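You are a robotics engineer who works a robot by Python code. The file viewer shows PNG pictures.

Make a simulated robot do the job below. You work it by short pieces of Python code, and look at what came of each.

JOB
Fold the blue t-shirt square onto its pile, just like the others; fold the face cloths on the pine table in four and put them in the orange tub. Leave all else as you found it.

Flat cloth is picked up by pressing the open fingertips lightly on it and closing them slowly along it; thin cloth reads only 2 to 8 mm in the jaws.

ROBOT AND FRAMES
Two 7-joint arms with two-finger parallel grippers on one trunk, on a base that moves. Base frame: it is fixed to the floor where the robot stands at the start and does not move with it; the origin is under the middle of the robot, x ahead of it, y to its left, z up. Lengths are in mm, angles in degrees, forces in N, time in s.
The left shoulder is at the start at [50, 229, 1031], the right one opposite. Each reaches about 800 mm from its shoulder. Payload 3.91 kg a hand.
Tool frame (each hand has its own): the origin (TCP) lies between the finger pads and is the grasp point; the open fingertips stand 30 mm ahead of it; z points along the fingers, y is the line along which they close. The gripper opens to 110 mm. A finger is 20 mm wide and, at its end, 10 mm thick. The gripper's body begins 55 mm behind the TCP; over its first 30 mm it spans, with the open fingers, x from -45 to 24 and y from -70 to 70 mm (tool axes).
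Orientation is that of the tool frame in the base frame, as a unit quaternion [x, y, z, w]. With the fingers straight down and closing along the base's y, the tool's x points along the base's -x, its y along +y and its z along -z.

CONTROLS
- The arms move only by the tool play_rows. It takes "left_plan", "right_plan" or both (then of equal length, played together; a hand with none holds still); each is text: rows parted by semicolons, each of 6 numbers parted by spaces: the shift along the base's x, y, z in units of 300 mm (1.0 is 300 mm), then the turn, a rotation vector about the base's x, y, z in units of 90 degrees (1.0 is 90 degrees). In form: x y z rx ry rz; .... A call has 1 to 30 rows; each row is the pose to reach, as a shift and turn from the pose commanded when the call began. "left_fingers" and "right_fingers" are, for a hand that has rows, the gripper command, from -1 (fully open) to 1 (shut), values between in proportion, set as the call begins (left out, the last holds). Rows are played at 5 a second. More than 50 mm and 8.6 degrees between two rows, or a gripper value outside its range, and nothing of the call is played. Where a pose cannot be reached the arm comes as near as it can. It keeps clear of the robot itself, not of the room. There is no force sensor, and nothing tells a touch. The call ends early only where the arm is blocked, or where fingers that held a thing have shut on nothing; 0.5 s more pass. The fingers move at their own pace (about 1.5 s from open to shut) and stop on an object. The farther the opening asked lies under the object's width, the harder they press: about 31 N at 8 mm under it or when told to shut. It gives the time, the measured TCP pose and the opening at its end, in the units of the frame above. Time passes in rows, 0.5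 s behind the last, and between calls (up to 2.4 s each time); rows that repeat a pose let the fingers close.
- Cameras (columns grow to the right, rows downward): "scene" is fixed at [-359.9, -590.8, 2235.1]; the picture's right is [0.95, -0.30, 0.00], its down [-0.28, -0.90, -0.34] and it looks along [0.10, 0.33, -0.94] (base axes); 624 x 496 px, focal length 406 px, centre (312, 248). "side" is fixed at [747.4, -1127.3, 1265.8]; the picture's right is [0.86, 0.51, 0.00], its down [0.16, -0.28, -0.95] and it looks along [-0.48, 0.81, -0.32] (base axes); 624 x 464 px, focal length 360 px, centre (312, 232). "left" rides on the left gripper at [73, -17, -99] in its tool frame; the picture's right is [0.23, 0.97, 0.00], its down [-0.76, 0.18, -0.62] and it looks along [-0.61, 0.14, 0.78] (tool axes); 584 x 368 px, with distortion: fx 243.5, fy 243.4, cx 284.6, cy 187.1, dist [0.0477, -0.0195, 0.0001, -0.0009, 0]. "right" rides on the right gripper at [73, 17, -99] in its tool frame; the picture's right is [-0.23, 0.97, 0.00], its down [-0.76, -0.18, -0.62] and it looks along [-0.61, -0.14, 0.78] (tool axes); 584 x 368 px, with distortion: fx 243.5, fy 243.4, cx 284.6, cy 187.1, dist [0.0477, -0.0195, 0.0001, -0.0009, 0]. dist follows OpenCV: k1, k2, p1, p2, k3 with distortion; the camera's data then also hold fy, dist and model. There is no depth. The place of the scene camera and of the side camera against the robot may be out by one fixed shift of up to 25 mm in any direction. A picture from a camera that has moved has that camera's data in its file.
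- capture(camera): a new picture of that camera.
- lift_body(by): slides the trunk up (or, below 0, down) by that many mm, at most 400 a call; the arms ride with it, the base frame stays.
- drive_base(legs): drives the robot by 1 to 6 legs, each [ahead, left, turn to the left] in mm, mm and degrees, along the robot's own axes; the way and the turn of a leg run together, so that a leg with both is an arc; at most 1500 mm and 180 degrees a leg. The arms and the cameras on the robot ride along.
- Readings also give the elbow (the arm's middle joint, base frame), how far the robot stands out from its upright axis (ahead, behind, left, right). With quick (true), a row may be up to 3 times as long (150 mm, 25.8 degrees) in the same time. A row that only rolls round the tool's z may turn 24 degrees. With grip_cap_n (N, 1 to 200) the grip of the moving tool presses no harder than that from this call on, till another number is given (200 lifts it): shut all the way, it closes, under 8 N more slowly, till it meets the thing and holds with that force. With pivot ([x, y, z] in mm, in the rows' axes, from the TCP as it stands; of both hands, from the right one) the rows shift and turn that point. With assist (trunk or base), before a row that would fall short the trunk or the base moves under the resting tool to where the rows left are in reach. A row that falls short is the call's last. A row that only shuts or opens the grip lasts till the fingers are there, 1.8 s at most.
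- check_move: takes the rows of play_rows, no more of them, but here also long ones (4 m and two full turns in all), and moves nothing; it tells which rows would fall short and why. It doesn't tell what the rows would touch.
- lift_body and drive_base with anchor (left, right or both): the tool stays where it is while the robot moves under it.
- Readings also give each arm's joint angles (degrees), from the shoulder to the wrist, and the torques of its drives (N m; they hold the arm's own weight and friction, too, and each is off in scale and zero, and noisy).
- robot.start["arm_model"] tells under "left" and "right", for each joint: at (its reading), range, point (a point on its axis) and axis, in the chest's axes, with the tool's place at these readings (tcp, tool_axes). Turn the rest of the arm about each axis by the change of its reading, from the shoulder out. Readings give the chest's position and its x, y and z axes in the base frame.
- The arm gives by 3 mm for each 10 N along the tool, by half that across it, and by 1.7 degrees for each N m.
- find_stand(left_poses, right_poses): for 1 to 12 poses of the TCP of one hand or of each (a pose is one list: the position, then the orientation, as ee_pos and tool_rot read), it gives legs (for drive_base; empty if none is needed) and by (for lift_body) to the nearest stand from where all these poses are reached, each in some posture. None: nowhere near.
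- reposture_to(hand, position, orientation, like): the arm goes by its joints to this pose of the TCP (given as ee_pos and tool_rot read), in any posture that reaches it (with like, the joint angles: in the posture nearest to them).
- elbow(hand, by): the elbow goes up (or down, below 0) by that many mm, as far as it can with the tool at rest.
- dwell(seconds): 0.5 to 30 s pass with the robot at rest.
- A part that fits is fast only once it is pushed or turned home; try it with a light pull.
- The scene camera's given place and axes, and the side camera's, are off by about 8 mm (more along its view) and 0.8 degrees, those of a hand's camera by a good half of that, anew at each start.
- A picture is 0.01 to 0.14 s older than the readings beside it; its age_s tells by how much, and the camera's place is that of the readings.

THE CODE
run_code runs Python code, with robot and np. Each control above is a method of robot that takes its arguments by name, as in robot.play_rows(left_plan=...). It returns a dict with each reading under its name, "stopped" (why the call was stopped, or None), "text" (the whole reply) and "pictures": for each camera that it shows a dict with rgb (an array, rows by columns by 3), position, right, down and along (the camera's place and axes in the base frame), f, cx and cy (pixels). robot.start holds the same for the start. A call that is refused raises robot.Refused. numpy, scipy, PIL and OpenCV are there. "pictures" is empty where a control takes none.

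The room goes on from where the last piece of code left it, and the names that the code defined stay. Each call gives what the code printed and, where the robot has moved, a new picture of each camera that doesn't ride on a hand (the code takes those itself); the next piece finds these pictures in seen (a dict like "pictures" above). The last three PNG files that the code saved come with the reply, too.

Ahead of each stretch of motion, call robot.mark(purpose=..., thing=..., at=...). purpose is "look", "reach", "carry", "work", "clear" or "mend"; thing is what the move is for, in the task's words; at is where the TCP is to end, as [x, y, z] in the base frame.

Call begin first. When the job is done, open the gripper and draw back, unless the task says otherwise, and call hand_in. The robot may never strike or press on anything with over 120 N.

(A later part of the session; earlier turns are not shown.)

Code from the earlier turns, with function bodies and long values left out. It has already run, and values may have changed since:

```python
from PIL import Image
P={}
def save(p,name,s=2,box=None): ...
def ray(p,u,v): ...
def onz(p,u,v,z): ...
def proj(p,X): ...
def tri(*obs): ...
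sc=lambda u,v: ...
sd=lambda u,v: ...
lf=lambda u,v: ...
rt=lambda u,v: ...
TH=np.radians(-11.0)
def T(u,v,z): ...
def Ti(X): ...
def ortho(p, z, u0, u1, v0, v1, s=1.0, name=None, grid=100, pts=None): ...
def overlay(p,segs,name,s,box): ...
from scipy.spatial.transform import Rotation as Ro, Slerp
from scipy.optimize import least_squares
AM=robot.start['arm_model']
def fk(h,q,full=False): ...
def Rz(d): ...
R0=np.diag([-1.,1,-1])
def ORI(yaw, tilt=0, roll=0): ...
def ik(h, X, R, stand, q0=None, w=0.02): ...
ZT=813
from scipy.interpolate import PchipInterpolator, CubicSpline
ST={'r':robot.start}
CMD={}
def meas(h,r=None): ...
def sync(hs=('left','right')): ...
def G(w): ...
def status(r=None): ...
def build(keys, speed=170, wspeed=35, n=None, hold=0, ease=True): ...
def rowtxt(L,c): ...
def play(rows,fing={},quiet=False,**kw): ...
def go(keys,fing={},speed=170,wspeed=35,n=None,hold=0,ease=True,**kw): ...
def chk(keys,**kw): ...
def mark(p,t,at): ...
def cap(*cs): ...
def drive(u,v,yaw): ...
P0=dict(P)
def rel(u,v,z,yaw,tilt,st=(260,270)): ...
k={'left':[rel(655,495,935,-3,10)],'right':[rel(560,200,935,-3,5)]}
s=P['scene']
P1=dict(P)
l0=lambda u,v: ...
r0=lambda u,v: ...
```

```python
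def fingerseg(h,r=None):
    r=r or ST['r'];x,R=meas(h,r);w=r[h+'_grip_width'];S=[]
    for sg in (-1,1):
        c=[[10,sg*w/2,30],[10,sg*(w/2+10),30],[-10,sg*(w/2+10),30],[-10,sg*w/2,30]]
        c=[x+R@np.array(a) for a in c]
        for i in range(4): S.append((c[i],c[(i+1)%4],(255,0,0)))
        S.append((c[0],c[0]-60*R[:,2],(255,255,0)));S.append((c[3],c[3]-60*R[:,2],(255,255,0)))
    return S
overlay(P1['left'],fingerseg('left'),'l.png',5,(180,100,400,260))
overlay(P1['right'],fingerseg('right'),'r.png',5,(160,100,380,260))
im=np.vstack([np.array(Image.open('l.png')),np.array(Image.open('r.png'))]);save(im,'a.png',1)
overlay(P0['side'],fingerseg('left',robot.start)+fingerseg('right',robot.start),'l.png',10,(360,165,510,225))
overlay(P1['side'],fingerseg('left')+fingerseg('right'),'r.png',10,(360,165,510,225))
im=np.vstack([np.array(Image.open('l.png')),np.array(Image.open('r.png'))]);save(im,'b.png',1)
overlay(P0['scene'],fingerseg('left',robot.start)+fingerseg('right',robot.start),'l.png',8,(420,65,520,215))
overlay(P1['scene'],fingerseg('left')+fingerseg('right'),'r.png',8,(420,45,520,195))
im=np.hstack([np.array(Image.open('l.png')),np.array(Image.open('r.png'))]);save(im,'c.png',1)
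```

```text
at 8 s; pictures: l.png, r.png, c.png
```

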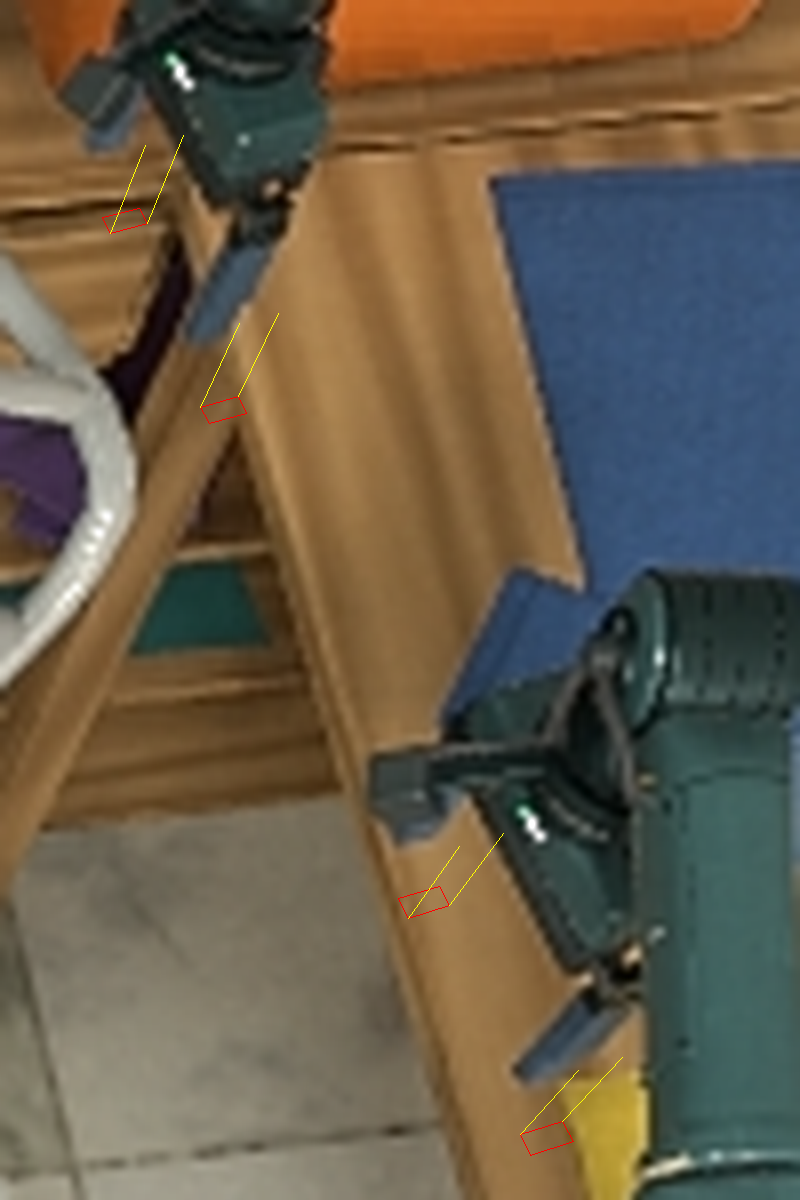

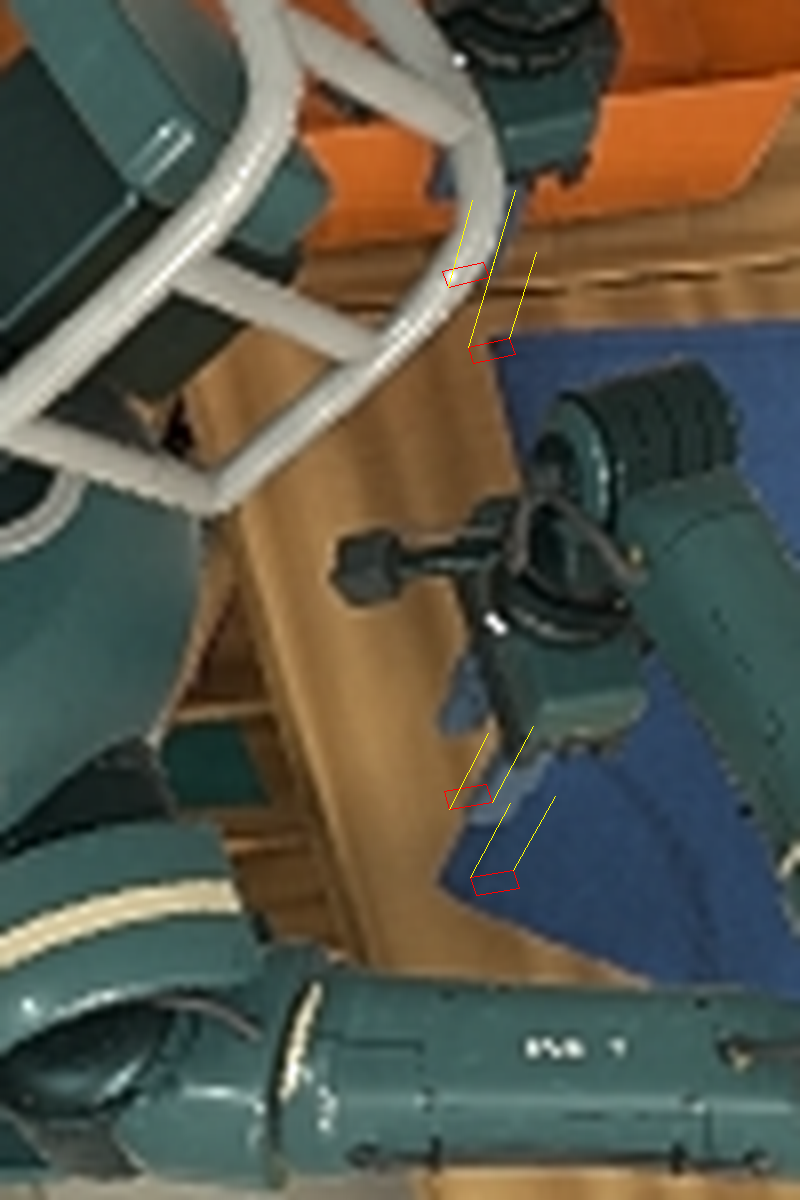

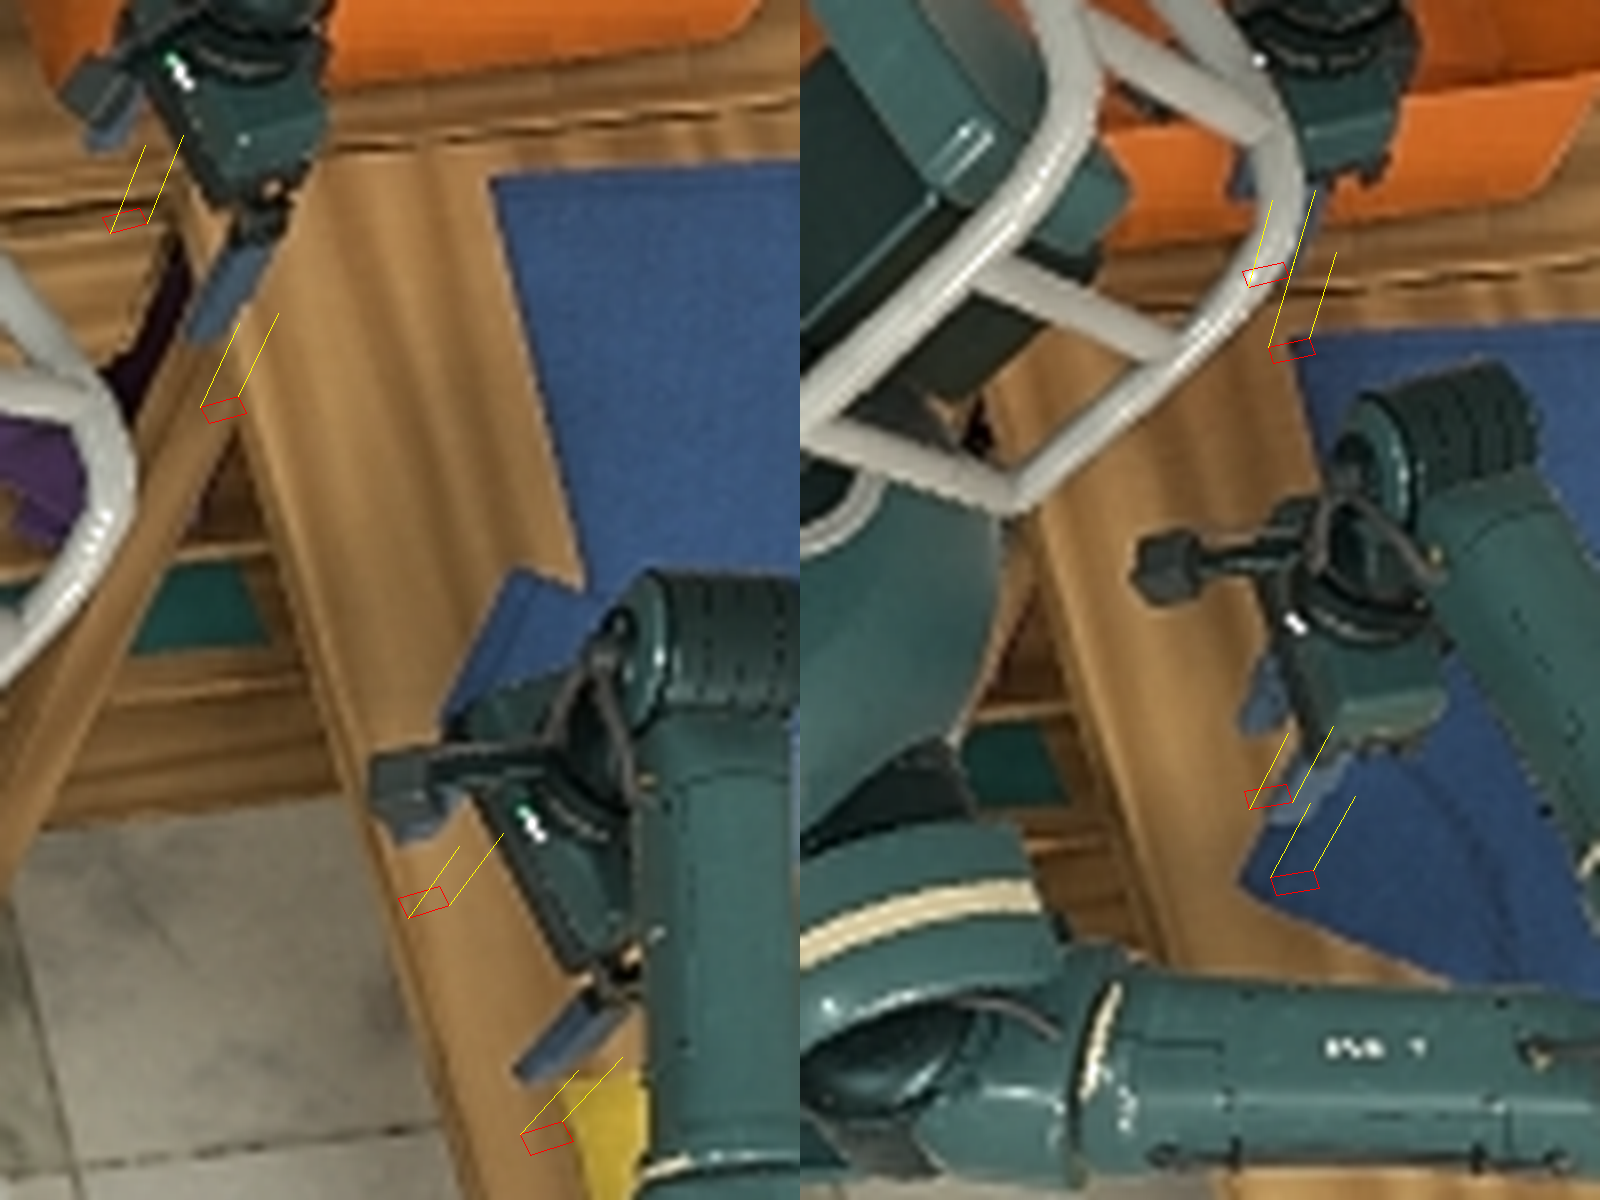

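View /workdir/runs/start0/a.png

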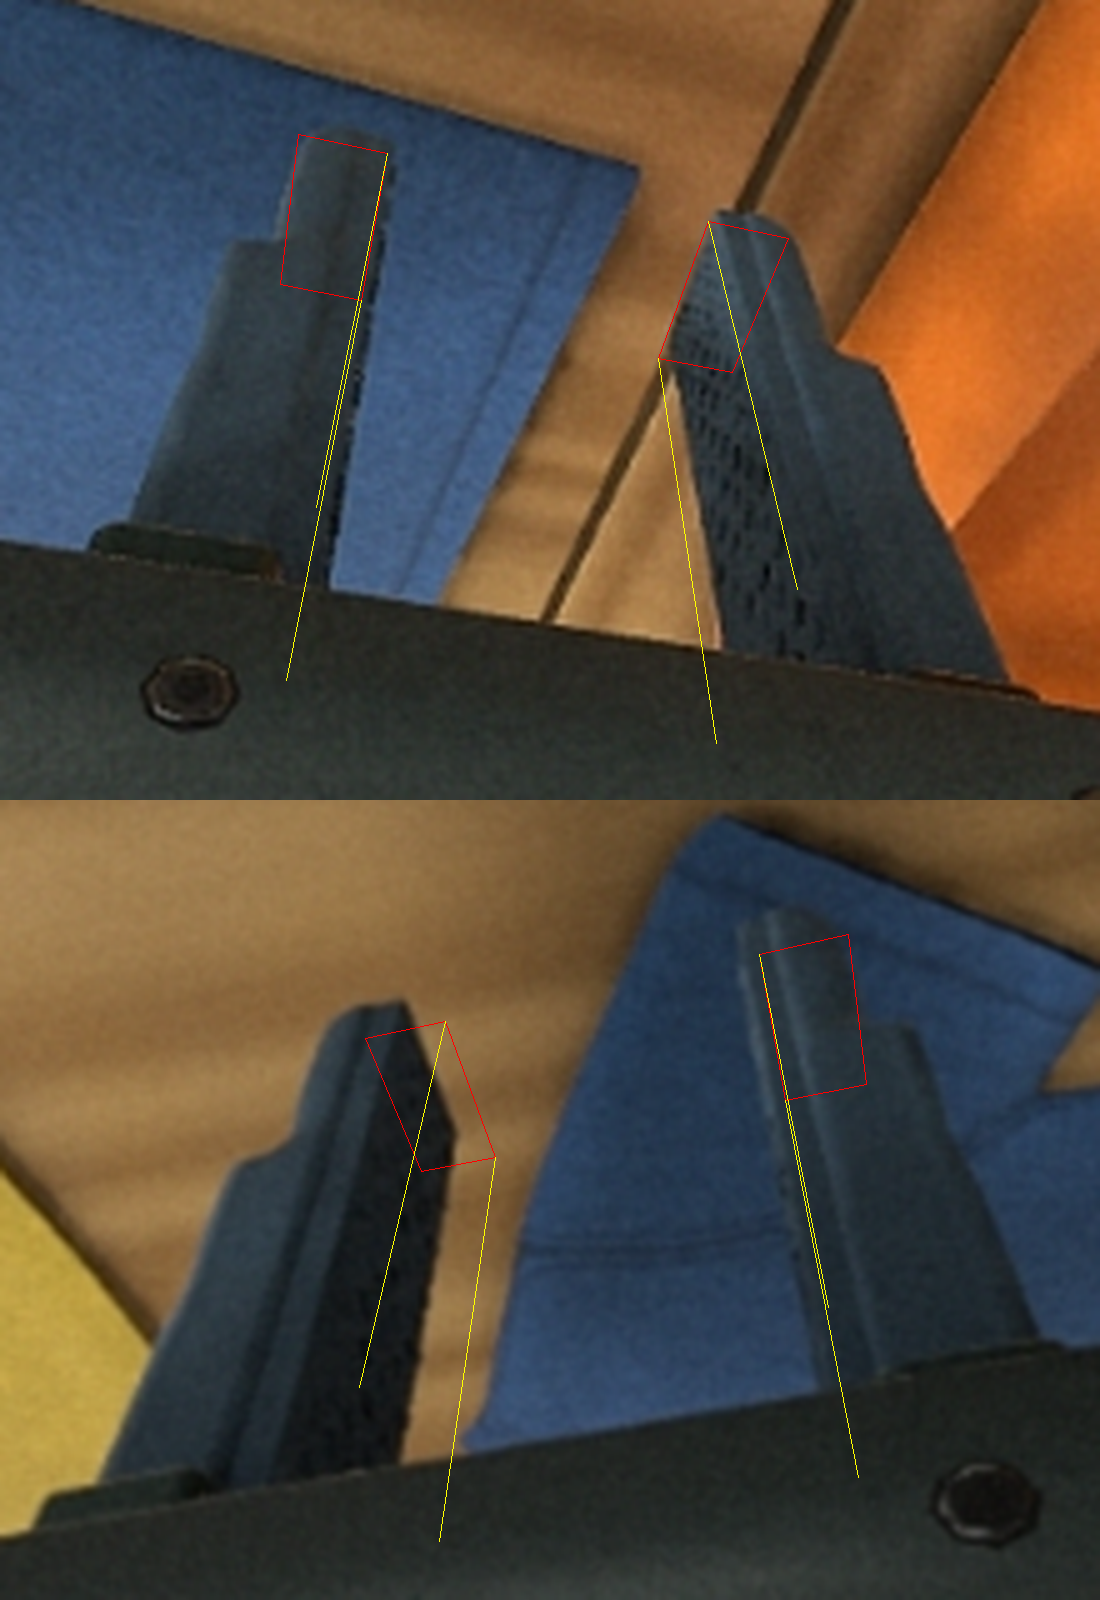

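View /workdir/runs/start0/b.png

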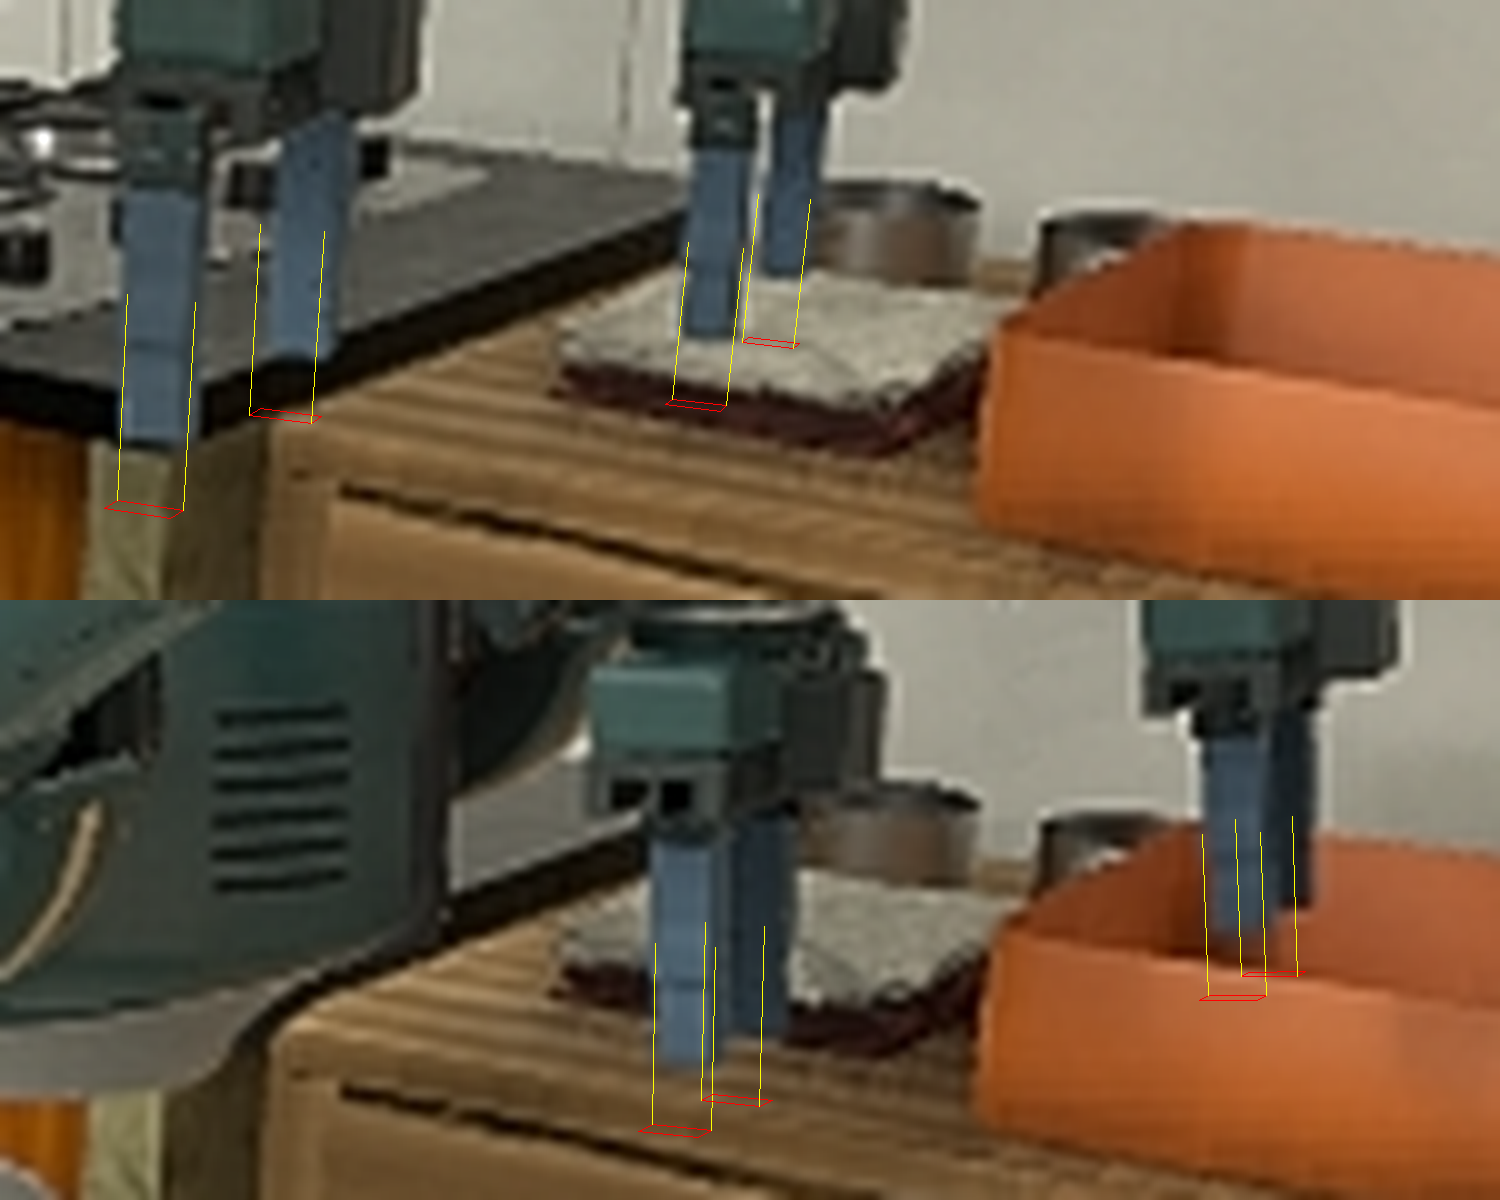

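```python
S0=robot.start;S1=ST['r']
def tp(r,h,x,sg,out):
    p,R=meas(h,r);w=r[h+'_grip_width'];return p+R@np.array([x,sg*(w/2+out),30])
def px(u,v,s,o): return (o[0]+u/s-.5,o[1]+v/s-.5)
FO=[ # (cam,picture,known 3D,pixel)
('scene',P0,tp(S0,'left',10,-1,10),px(192,347,8,(420,65))),('scene',P0,tp(S0,'left',10,1,0),px(92,155,8,(420,65))),
('scene',P0,tp(S0,'right',10,-1,10),px(522,1086,8,(420,65))),('scene',P0,tp(S0,'right',10,1,0),px(398,845,8,(420,65))),
('scene',P1,tp(S1,'right',10,1,0),px(442,736,8,(420,45))),('scene',P1,tp(S1,'right',10,-1,10),px(468,826,8,(420,45)))]
for PP,S,h,sg,u,v in [(P0,S0,'right',-1,147,449),(P0,S0,'right',1,298,358),(P0,S0,'left',-1,707,340),(P0,S0,'left',1,783,277),(P1,S1,'right',-1,684,468),(P1,S1,'right',1,752,438),(P1,S1,'left',-1,1237,335),(P1,S1,'left',1,1283,311)]:
    FO.append(('side',PP,tp(S,h,0,sg,10 if sg<0 else 0),px(u,v,10,(360,165))))
for h,x,sg,u,v,o in [('left',10,-1,397,150,(180,100)),('left',10,1,714,210,(180,100)),('left',-10,1,667,348,(180,100)),('right',10,-1,403,200,(160,100)),('right',-10,-1,456,335,(160,100)),('right',10,1,735,125,(160,100))]:
    FO.append((h,P1,tp(S1,h,x,sg,0),px(u,v,5,o)))
for h,x,sg,u,v in [('left',10,-1,391,228),('left',-10,-1,390,290),('left',10,1,757,309),('left',-10,1,730,357),('right',10,-1,367,1042-736),('right',-10,-1,395,1092-736),('right',10,1,748,955-736),('right',-10,1,749,1016-736)]:
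    FO.append((h,P0,tp(S0,h,x,sg,0),px(u,v,2,(0,0))))
A=lambda u,v:('scene',P0,px(u,v,4,(340,0)));B=lambda u,v:('side',P0,px(u,v,3.5,(220,160)))
L0=lambda u,v:('left',P0,px(u,v,2,(0,0)));R0_=lambda u,v:('right',P0,px(u,v-736,2,(0,0)))
L1=lambda u,v:('left',P1,px(u,v,2,(0,0)));R1=lambda u,v:('right',P1,px(u,v-736,2,(0,0)))
PT={'hemN':[A(566,350),B(1003,255),L1(615,267)],'hemF':[A(866,333),B(1387,337)],
'armpitN':[A(612,556),B(910,318),L1(133,123),R1(740,1052)],'cuffN':[A(578,543),B(868,300),L1(141,57),R1(765,1005),L0(111,239)],
'tipN':[('scene',P1,px(438,883,8,(420,45))),B(777,314),R1(609,940)],
'armpitF':[A(933,539),B(1341,436)],'neckF':[A(874,704),B(1105,467)],'neckN':[A(767,709),B(950,418)],
'yFL':[A(856,779),B(1003,482)],'yFR':[A(937,1021),B(877,642)],'yNL':[B(683,380),R0_(585,1049),R1(276,1029)],'yNR':[B(517,492),R0_(242,1059)],
'wNL':[A(902,765),B(1083,501)],'wNR':[A(984,1007),B(966,675)]}
def adj(p,d):
    M=np.array([p['right'],p['down'],p['along']],float).T
    q=dict(p);q['position']=np.array(p['position'])+M@d[:3];M2=M@Ro.from_rotvec(np.radians(d[3:])).as_matrix()
    q['right'],q['down'],q['along']=M2.T;return q
cams=['scene','side','left','right'];names=list(PT)
def res(x,verbose=False):
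    D=dict(zip(cams,x[:24].reshape(4,6)));z=x[24];XY=x[25:].reshape(-1,3);e=[]
    for c,PP,X,uv in FO:
        d=proj(adj(PP[c],D[c]),X)-uv;e+=list(d/1.0)
        if verbose: print(c,d.round(1))
    for n,X in zip(names,XY):
        for c,PP,uv in PT[n]:
            d=proj(adj(PP[c],D[c]),X)-uv;e+=list(d/(0.7 if c in cams[:2] else 2))
            if verbose: print(n,c,d.round(1))
        e.append((X[2]-z)/1.5)
    for c in cams: e+=list(D[c][:3]/(18 if c in cams[:2] else 4))+list(D[c][3:]/(0.8 if c in cams[:2] else .5))
    return np.array(e)
x0=np.r_[np.zeros(24),803,np.array([onz(PT[n][0][1][PT[n][0][0]],*PT[n][0][2],810) for n in names]).ravel()]
s=least_squares(res,x0,loss='soft_l1');res(s.x,True)
CAL=dict(zip(cams,s.x[:24].reshape(4,6)));print({k:v.round(1) for k,v in CAL.items()},s.x[24])
for n,X in zip(names,s.x[25:].reshape(-1,3)): print(n,Ti(X))
def cap(*cs):
    for c in cs: P[c]=adj(robot.capture(camera=c)['pictures'][c],CAL[c])
    return [P[c] for c in cs]
cap(*cams)
ZC=s.x[24]
a=ortho(adj(P0['scene'],CAL['scene']),835,100,450,550,950,2.2,None,50);b=ortho(P['scene'],835,100,450,550,950,2.2,None,50)
Image.fromarray(np.hstack([np.array(a),np.array(b)])).save('a.png')
ortho(adj(P0['scene'],CAL['scene']),ZC,450,1150,-50,600,1.8,'b.png',50)
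```

```text
scene [0.4 0.3]
scene [0.4 0.2]
scene [0.1 0.1]
scene [0.  0.3]
scene [-0.3  0. ]
scene [-0.2 -0.3]
side [ 0.3 -0.5]
side [-0.4 -0.6]
side [0.1 0.5]
side [0.1 0.7]
side [-0.1 -0. ]
side [-0.7 -0.1]
side [0.9 0.1]
side [0.3 0.2]
left [ 0.8 -1.5]
left [0.3 0.1]
left [-0.4 -0.6]
right [ 0.6 -0.7]
right [1.3 0.5]
right [-1.5 -0.3]
left [-0.5  0.3]
left [-0.1  0.8]
left [ 0.1 -0.3]
left [-0.5  1. ]
right [-0.8 -0.7]
right [0.8 0.6]
right [ 0.1 -0.5]
right [-0.   2.3]
hemN scene [0.  0.2]
hemN side [-0.2 -0.2]
hemN left [0.3 0.8]
hemF scene [-0.1 -0. ]
hemF side [-0.   0.1]
armpitN scene [ 0.4 -0.6]
armpitN side [-1.8 -0.3]
armpitN left [ 1.2 -0.2]
armpitN right [-2.1  2. ]
cuffN scene [-0.5  0.2]
cuffN side [1.  0.6]
cuffN left [-0.8 -2.3]
cuffN right [-0.9  0.4]
cuffN left [82.2 65.5]
tipN scene [-0.1 -0.3]
tipN side [-0.2 -0.5]
tipN right [-0.4  1.2]
armpitF scene [0.6 0. ]
armpitF side [-0.2 -0.4]
neckF scene [ 0.3 -0. ]
neckF side [-0.1 -0.2]
neckN scene [-0.2  0.2]
neckN side [ 0.1 -0.1]
yFL scene [-0.4  0. ]
yFL side [0.1 0.3]
yFR scene [ 0.1 -0.5]
yFR side [-0.2  0.2]
yNL side [0.1 0.2]
yNL right [ 0.1 -1.3]
yNL right [-0.1  0.3]
yNR side [0.1 0.2]
yNR right [ 0.  -0.8]
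wNL scene [-0.5  0.1]
wNL side [0.2 0.2]
wNR scene [0.1 0.2]
wNR side [ 0.  -0.2]
{'scene': array([ 2.7,  9.1, 18. , -0.6,  0.3,  0.3]), 'side': array([ 0.6,  9.2, -1.3, -0.6, -0.2,  0. ]), 'left': array([-1.9,  1.6, -2.7, -0.1,  0.3, -0. ]), 'right': array([ 4.6,  1.1,  4.2, -0.5, -0.4,  0.4])} 802.2333459632948
hemN [636.  482.1 802. ]
hemF [963.3 466.6 802.4]
armpitN [617.9 227.4 801.7]
cuffN [582.3 242.7 803. ]
tipN [522.2 160.  801.2]
armpitF [951.4 205.2 801.3]
neckF [827.8  27.1 801.7]
neckN [718.7  33.5 802.3]
yFL [780.1 -50.9 802.9]
yFR [ 778.5 -297.5  802.5]
yNL [529.  -43.9 802.6]
yNR [ 528.4 -292.9  802.7]
wNL [829.  -41.8 802.9]
wNR [ 825.7 -291.8  801.8]
at 8 s; pictures: a.png, b.png
```

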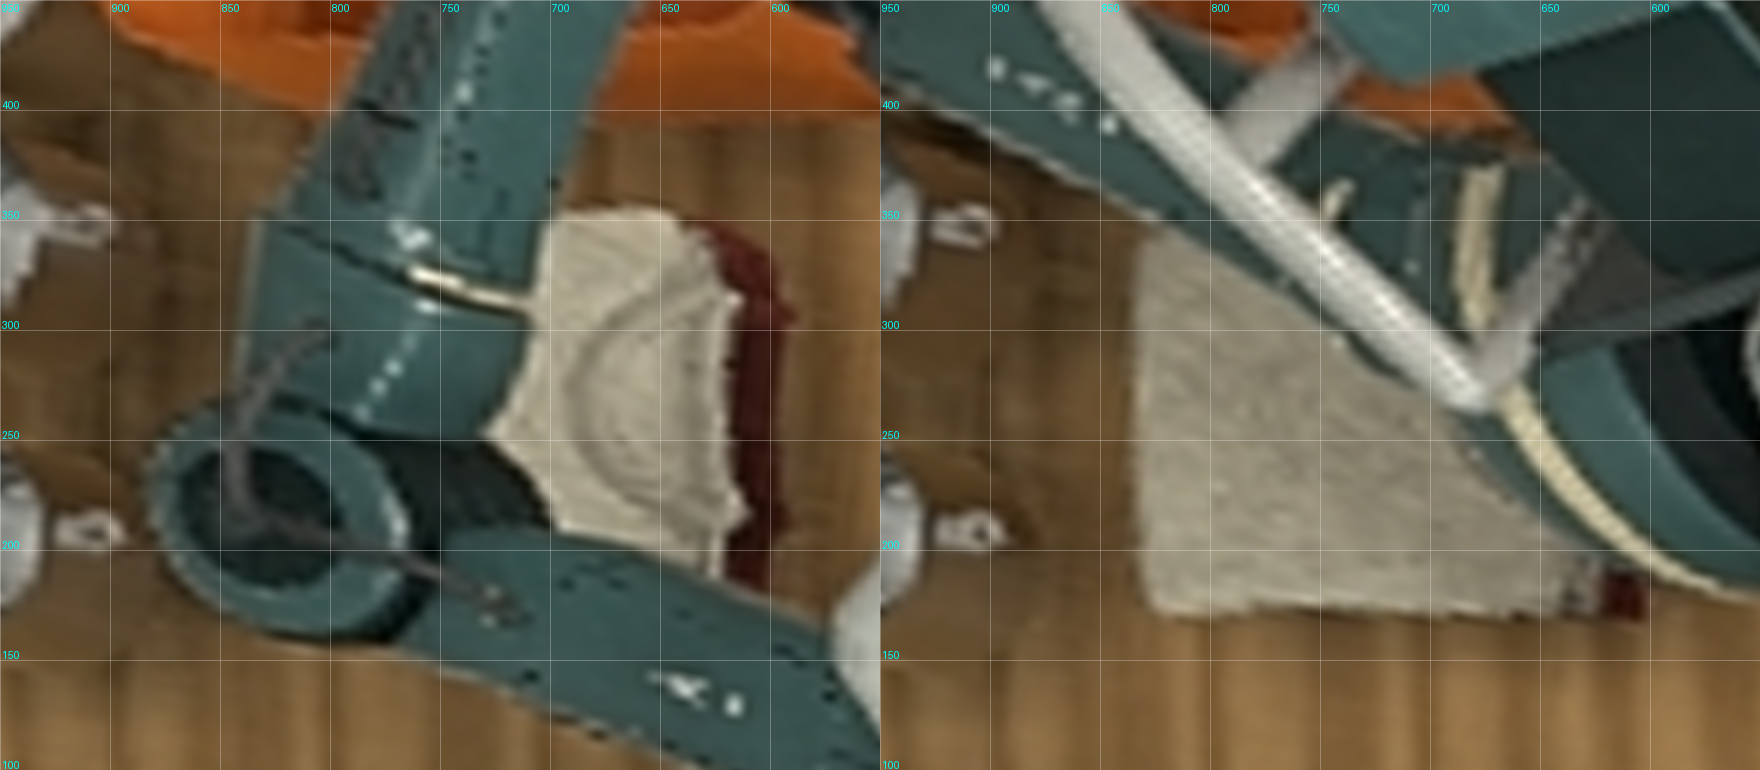

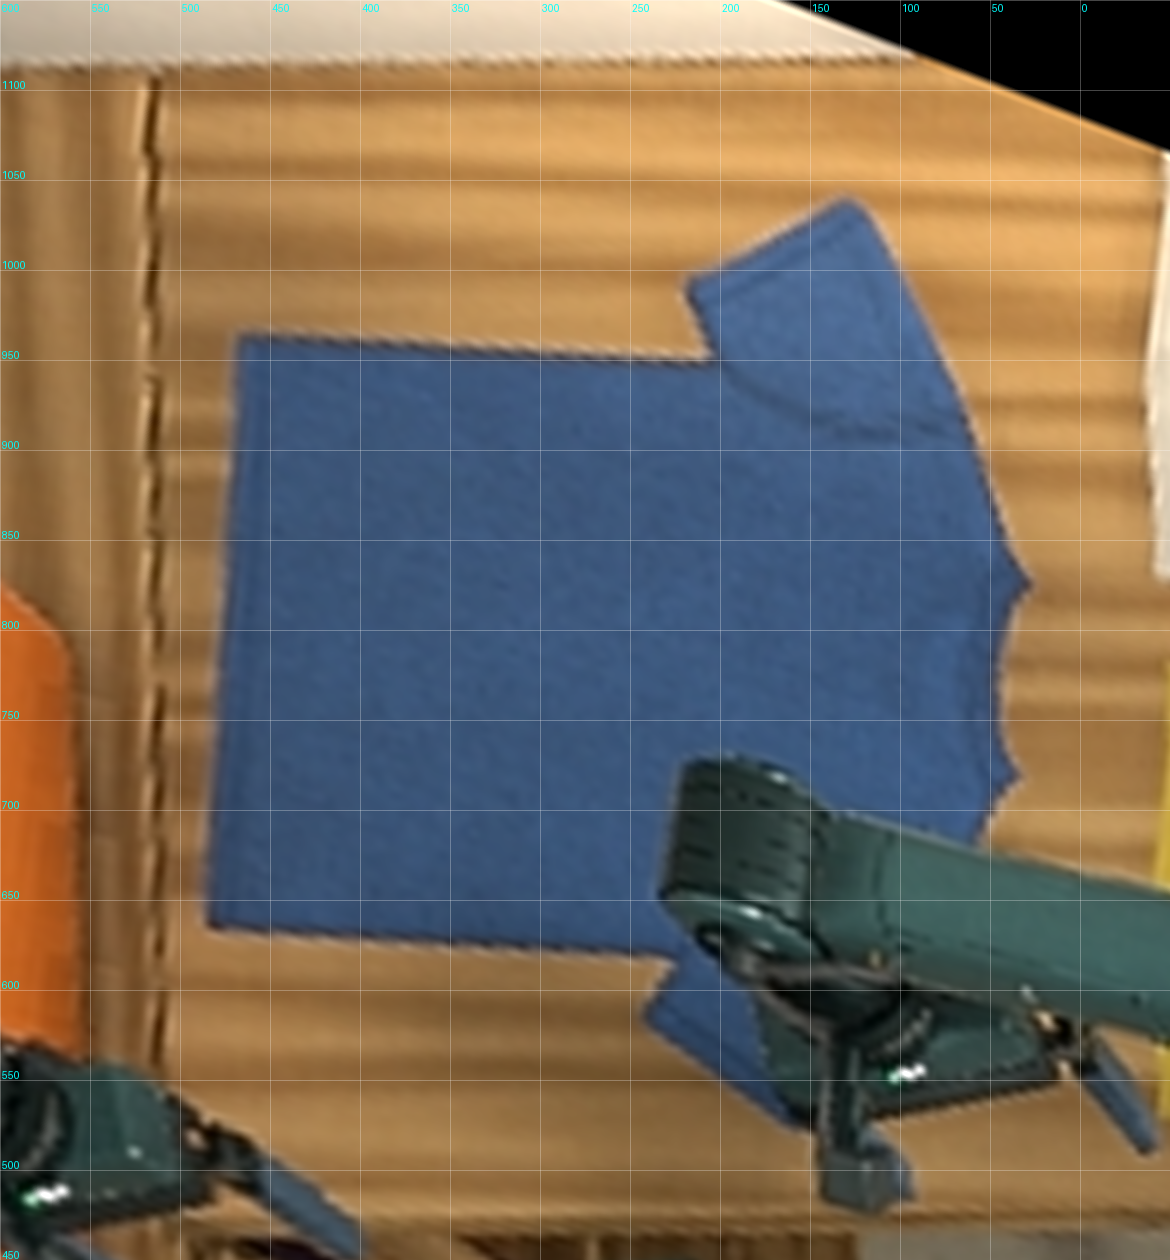

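```python
SA=np.radians(3.4);SO=np.array([773.2,30.3])
def SH(a,b,z): 
    q=SO+a*np.array([np.cos(SA),-np.sin(SA)])+b*np.array([np.sin(SA),np.cos(SA)]);return T(q[0],q[1],z)
mark('reach','blue t-shirt',SH(-153,412,832))
r=drive(265,170,3.5)
if not r['stopped']:
    k={'left':[(SH(-153,412,860),ORI(-3.4,10)),(SH(-153,412,808),ORI(-3.4,10))],'right':[(SH(-228,130,860),ORI(-3.4,0)),(SH(-228,130,808),ORI(-3.4,0))]}
    chk(k)
    go(k,{'left':35,'right':35},speed=130)
cap(*cams)
def hands(name='c.png',s=2): save(np.vstack([P['left']['rgb'],P['right']['rgb']]),name,s)
hands()
```

```text
t 9.4 stopped None base [290.1, 117.0, -7.4] chest [ 263.4  172.8 1030.7]
left tcp [638.6 421.5 964. ] tip [643.9 421.5 934.5] err [0. 0. 0.] ang 0.0 w 38.1 q [118.3, 59.2, -97.9, 122.4, 102.2, -91.1, 60.0] tau [9.19, -1.58, 5.68, -2.36, -0.07, -0.02, -0.21] elb [ 439.3  669.1 1111.9]
right tcp [563.8 121.2 964.5] tip [566.4 121.3 934.6] err [0. 0. 0.] ang 0.0 w 37.4 q [121.1, 30.6, -92.9, 127.4, -65.7, 85.0, -81.8] tau [10.29, -1.34, 4.1, -1.88, 0.02, 0.2, 0.04] elb [ 572.7 -178.9 1172.9]
base [262.4 170.2   0. ]
every row is in reach
t 11.2 stopped None base [290.5, 116.8, -7.4] chest [ 263.6  172.7 1030.7]
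left tcp [639.5 450.2 837.7] tip [644.7 449.9 808.2] err [-0.2 -0.8  0.2] ang 0.1 w 35.0 q [104.7, 66.0, -108.1, 126.5, 83.9, -76.8, 54.1] tau [8.95, -0.99, 6.02, -0.72, 0.02, -0.09, -0.23] elb [ 422.8  687.4 1060.8]
right tcp [553.3 173.2 837.8] tip [553.3 173.2 807.8] err [ 0.  -0.4 -0.2] ang 0.1 w 34.3 q [107.8, 16.6, -105.8, 124.5, -81.4, 71.9, -69.2] tau [11.73, 0.02, 4.82, -0.37, 0.13, 0.2, 0.1] elb [ 620.5 -105.4 1118.1]
at 11 s; pictures: scene, side, c.png
```

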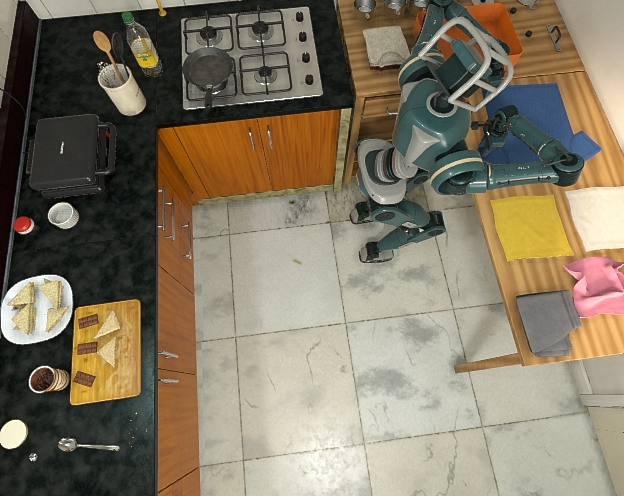

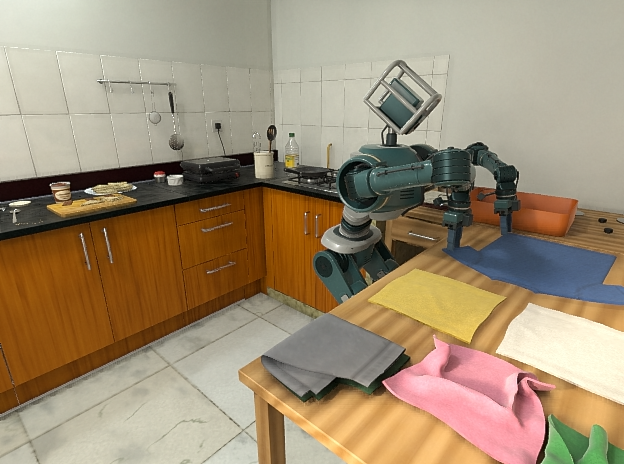

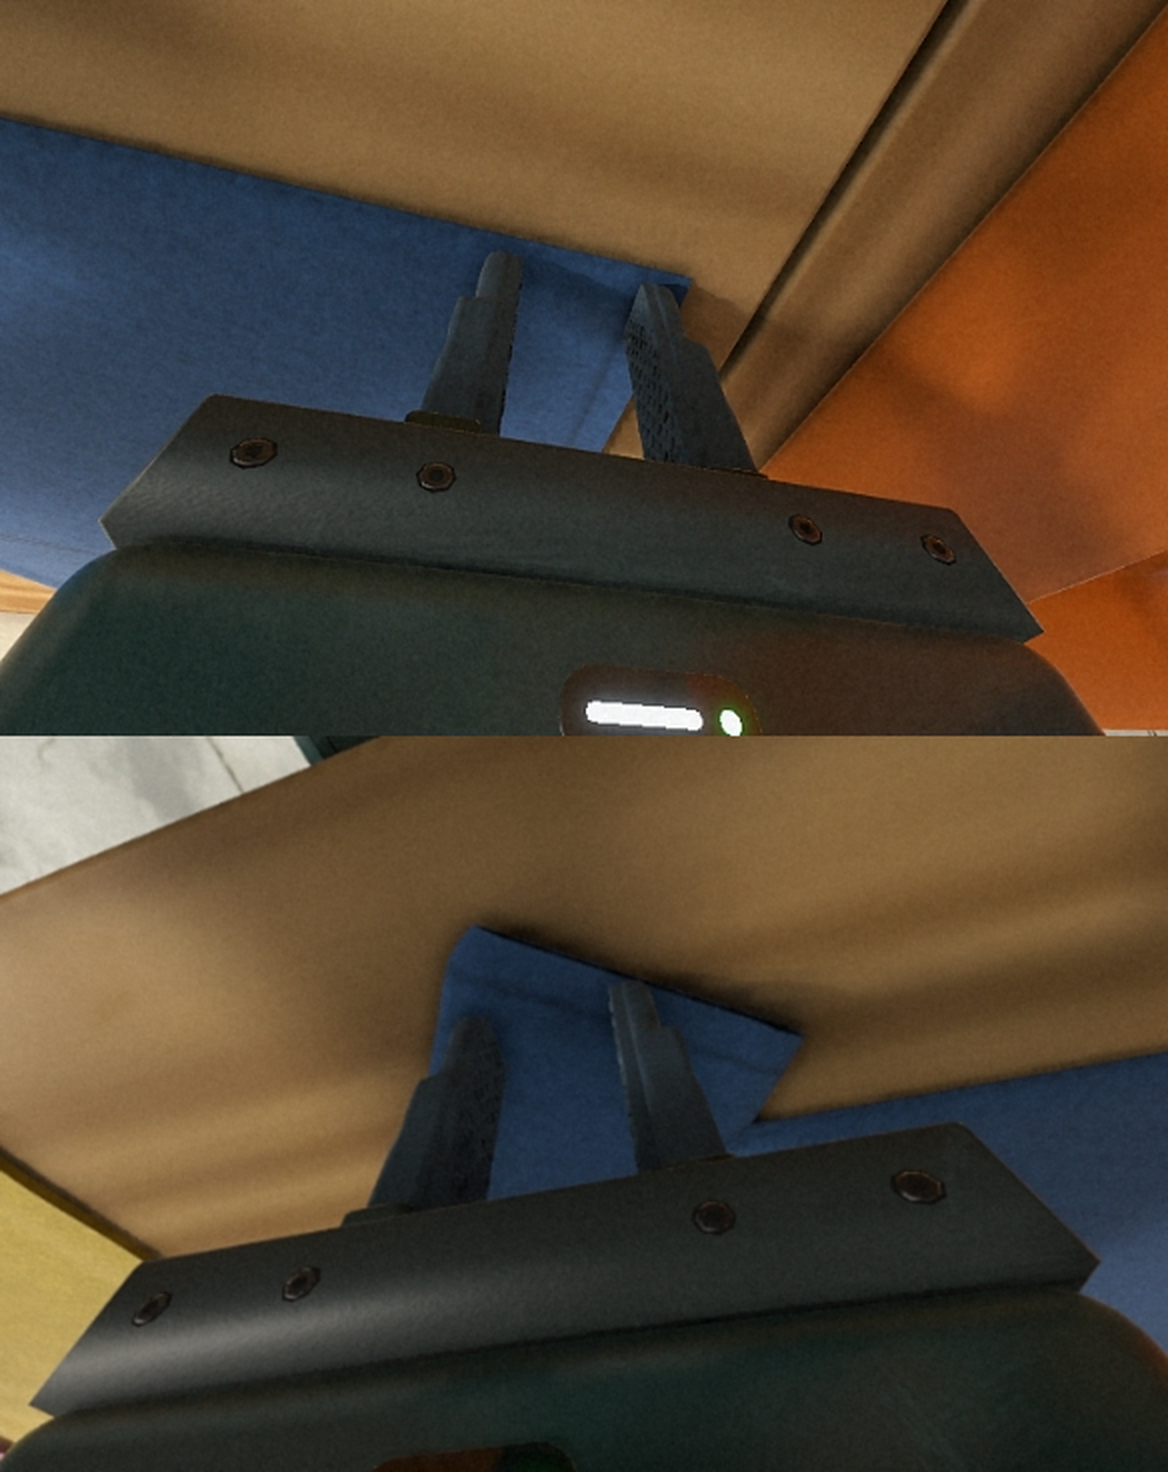

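```python
def c2(PP,h,u,v): return (PP[h],u/2-.25,(v-(736 if h=='right' else 0))/2-.25)
P1c={c:adj(P1[c],CAL[c]) for c in cams}
X,e=tri(c2(P1c,'left',615,267),c2(P,'left',691,279));print(Ti(X),e)
for a,b in [((609,940),(473,926)),((765,1005),(803,1036)),((740,1052),(754,1122))]:
    X,e=tri(c2(P1c,'right',*a),c2(P,'right',*b));print(Ti(X),e)
def taus(n=6):
    R=[robot.capture(camera='side') for i in range(n)]
    return {h:np.mean([r[h+'_joint torques'] for r in R],0) for h in ['left','right']},{h:np.std([r[h+'_joint torques'] for r in R],0) for h in ['left','right']}
print(robot.capture(camera='side').keys())
def jac(h,r=None):
    r=r or ST['r'];q=np.array(r[h+'_joint angles'],float);x0,_=fk(h,q);J=[]
    for i in range(7):
        d=q.copy();d[i]+=.01;J.append((fk(h,d)[0]-x0)/np.radians(.01)/1000)
    return np.array(J)
def force(h,t0,r=None):
    r=r or ST['r'];J=jac(h,r)[:6];d=(np.array(r[h+'_joint torques'])-t0)[:6]
    return np.linalg.lstsq(J,-d,rcond=None)[0].round(1)
TAU={h:np.array(ST['r'][h+'_joint torques']) for h in ['left','right']}
ortho(P['scene'],835,100,450,550,950,3,'a.png',50)
go({'left':[(SH(-153,412,801),ORI(-3.4,10))],'right':[(SH(-229,130,800),ORI(-3.4,0))]},speed=20)
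for h in TAU: print(h,force(h,TAU[h]))
cap(*cams);hands()
```

```text
[624.3 478.  817.3] [0.4, 0.4]
[520.4 161.1 802.4] [0.3, 0.3]
[571.5 239.5 816.4] [1.1, 1.1]
[623.4 231.9 791.2] [1.6, 1.6]
dict_keys(['stopped', 'text', 'taken', 'pictures'])
t 12.1 stopped None base [290.5, 116.8, -7.4] chest [ 263.5  172.8 1030.8]
left tcp [639.4 451.3 831.2] tip [644.7 450.9 801.7] err [-0.3  0.3  0.7] ang 0.2 w 35.0 q [103.8, 66.1, -108.4, 126.4, 82.9, -76.0, 54.1] tau [8.46, -0.93, 5.72, -0.79, -0.07, 0.02, -0.24] elb [ 422.3  688.2 1059. ]
right tcp [552.9 173.1 830.6] tip [552.9 173.1 800.6] err [ 0.6 -0.6  0.6] ang 0.1 w 34.3 q [107.1, 16.4, -106.6, 124.5, -82.7, 71.3, -68.8] tau [10.74, -0.62, 4.4, -0.3, 0.12, 0.02, 0.1] elb [ 622.5 -104.1 1114.1]
left [-0.5  0.1  1.6]
right [ 0.4 -1.7  3.5]
at 12 s; pictures: scene, side, a.png, c.png
```

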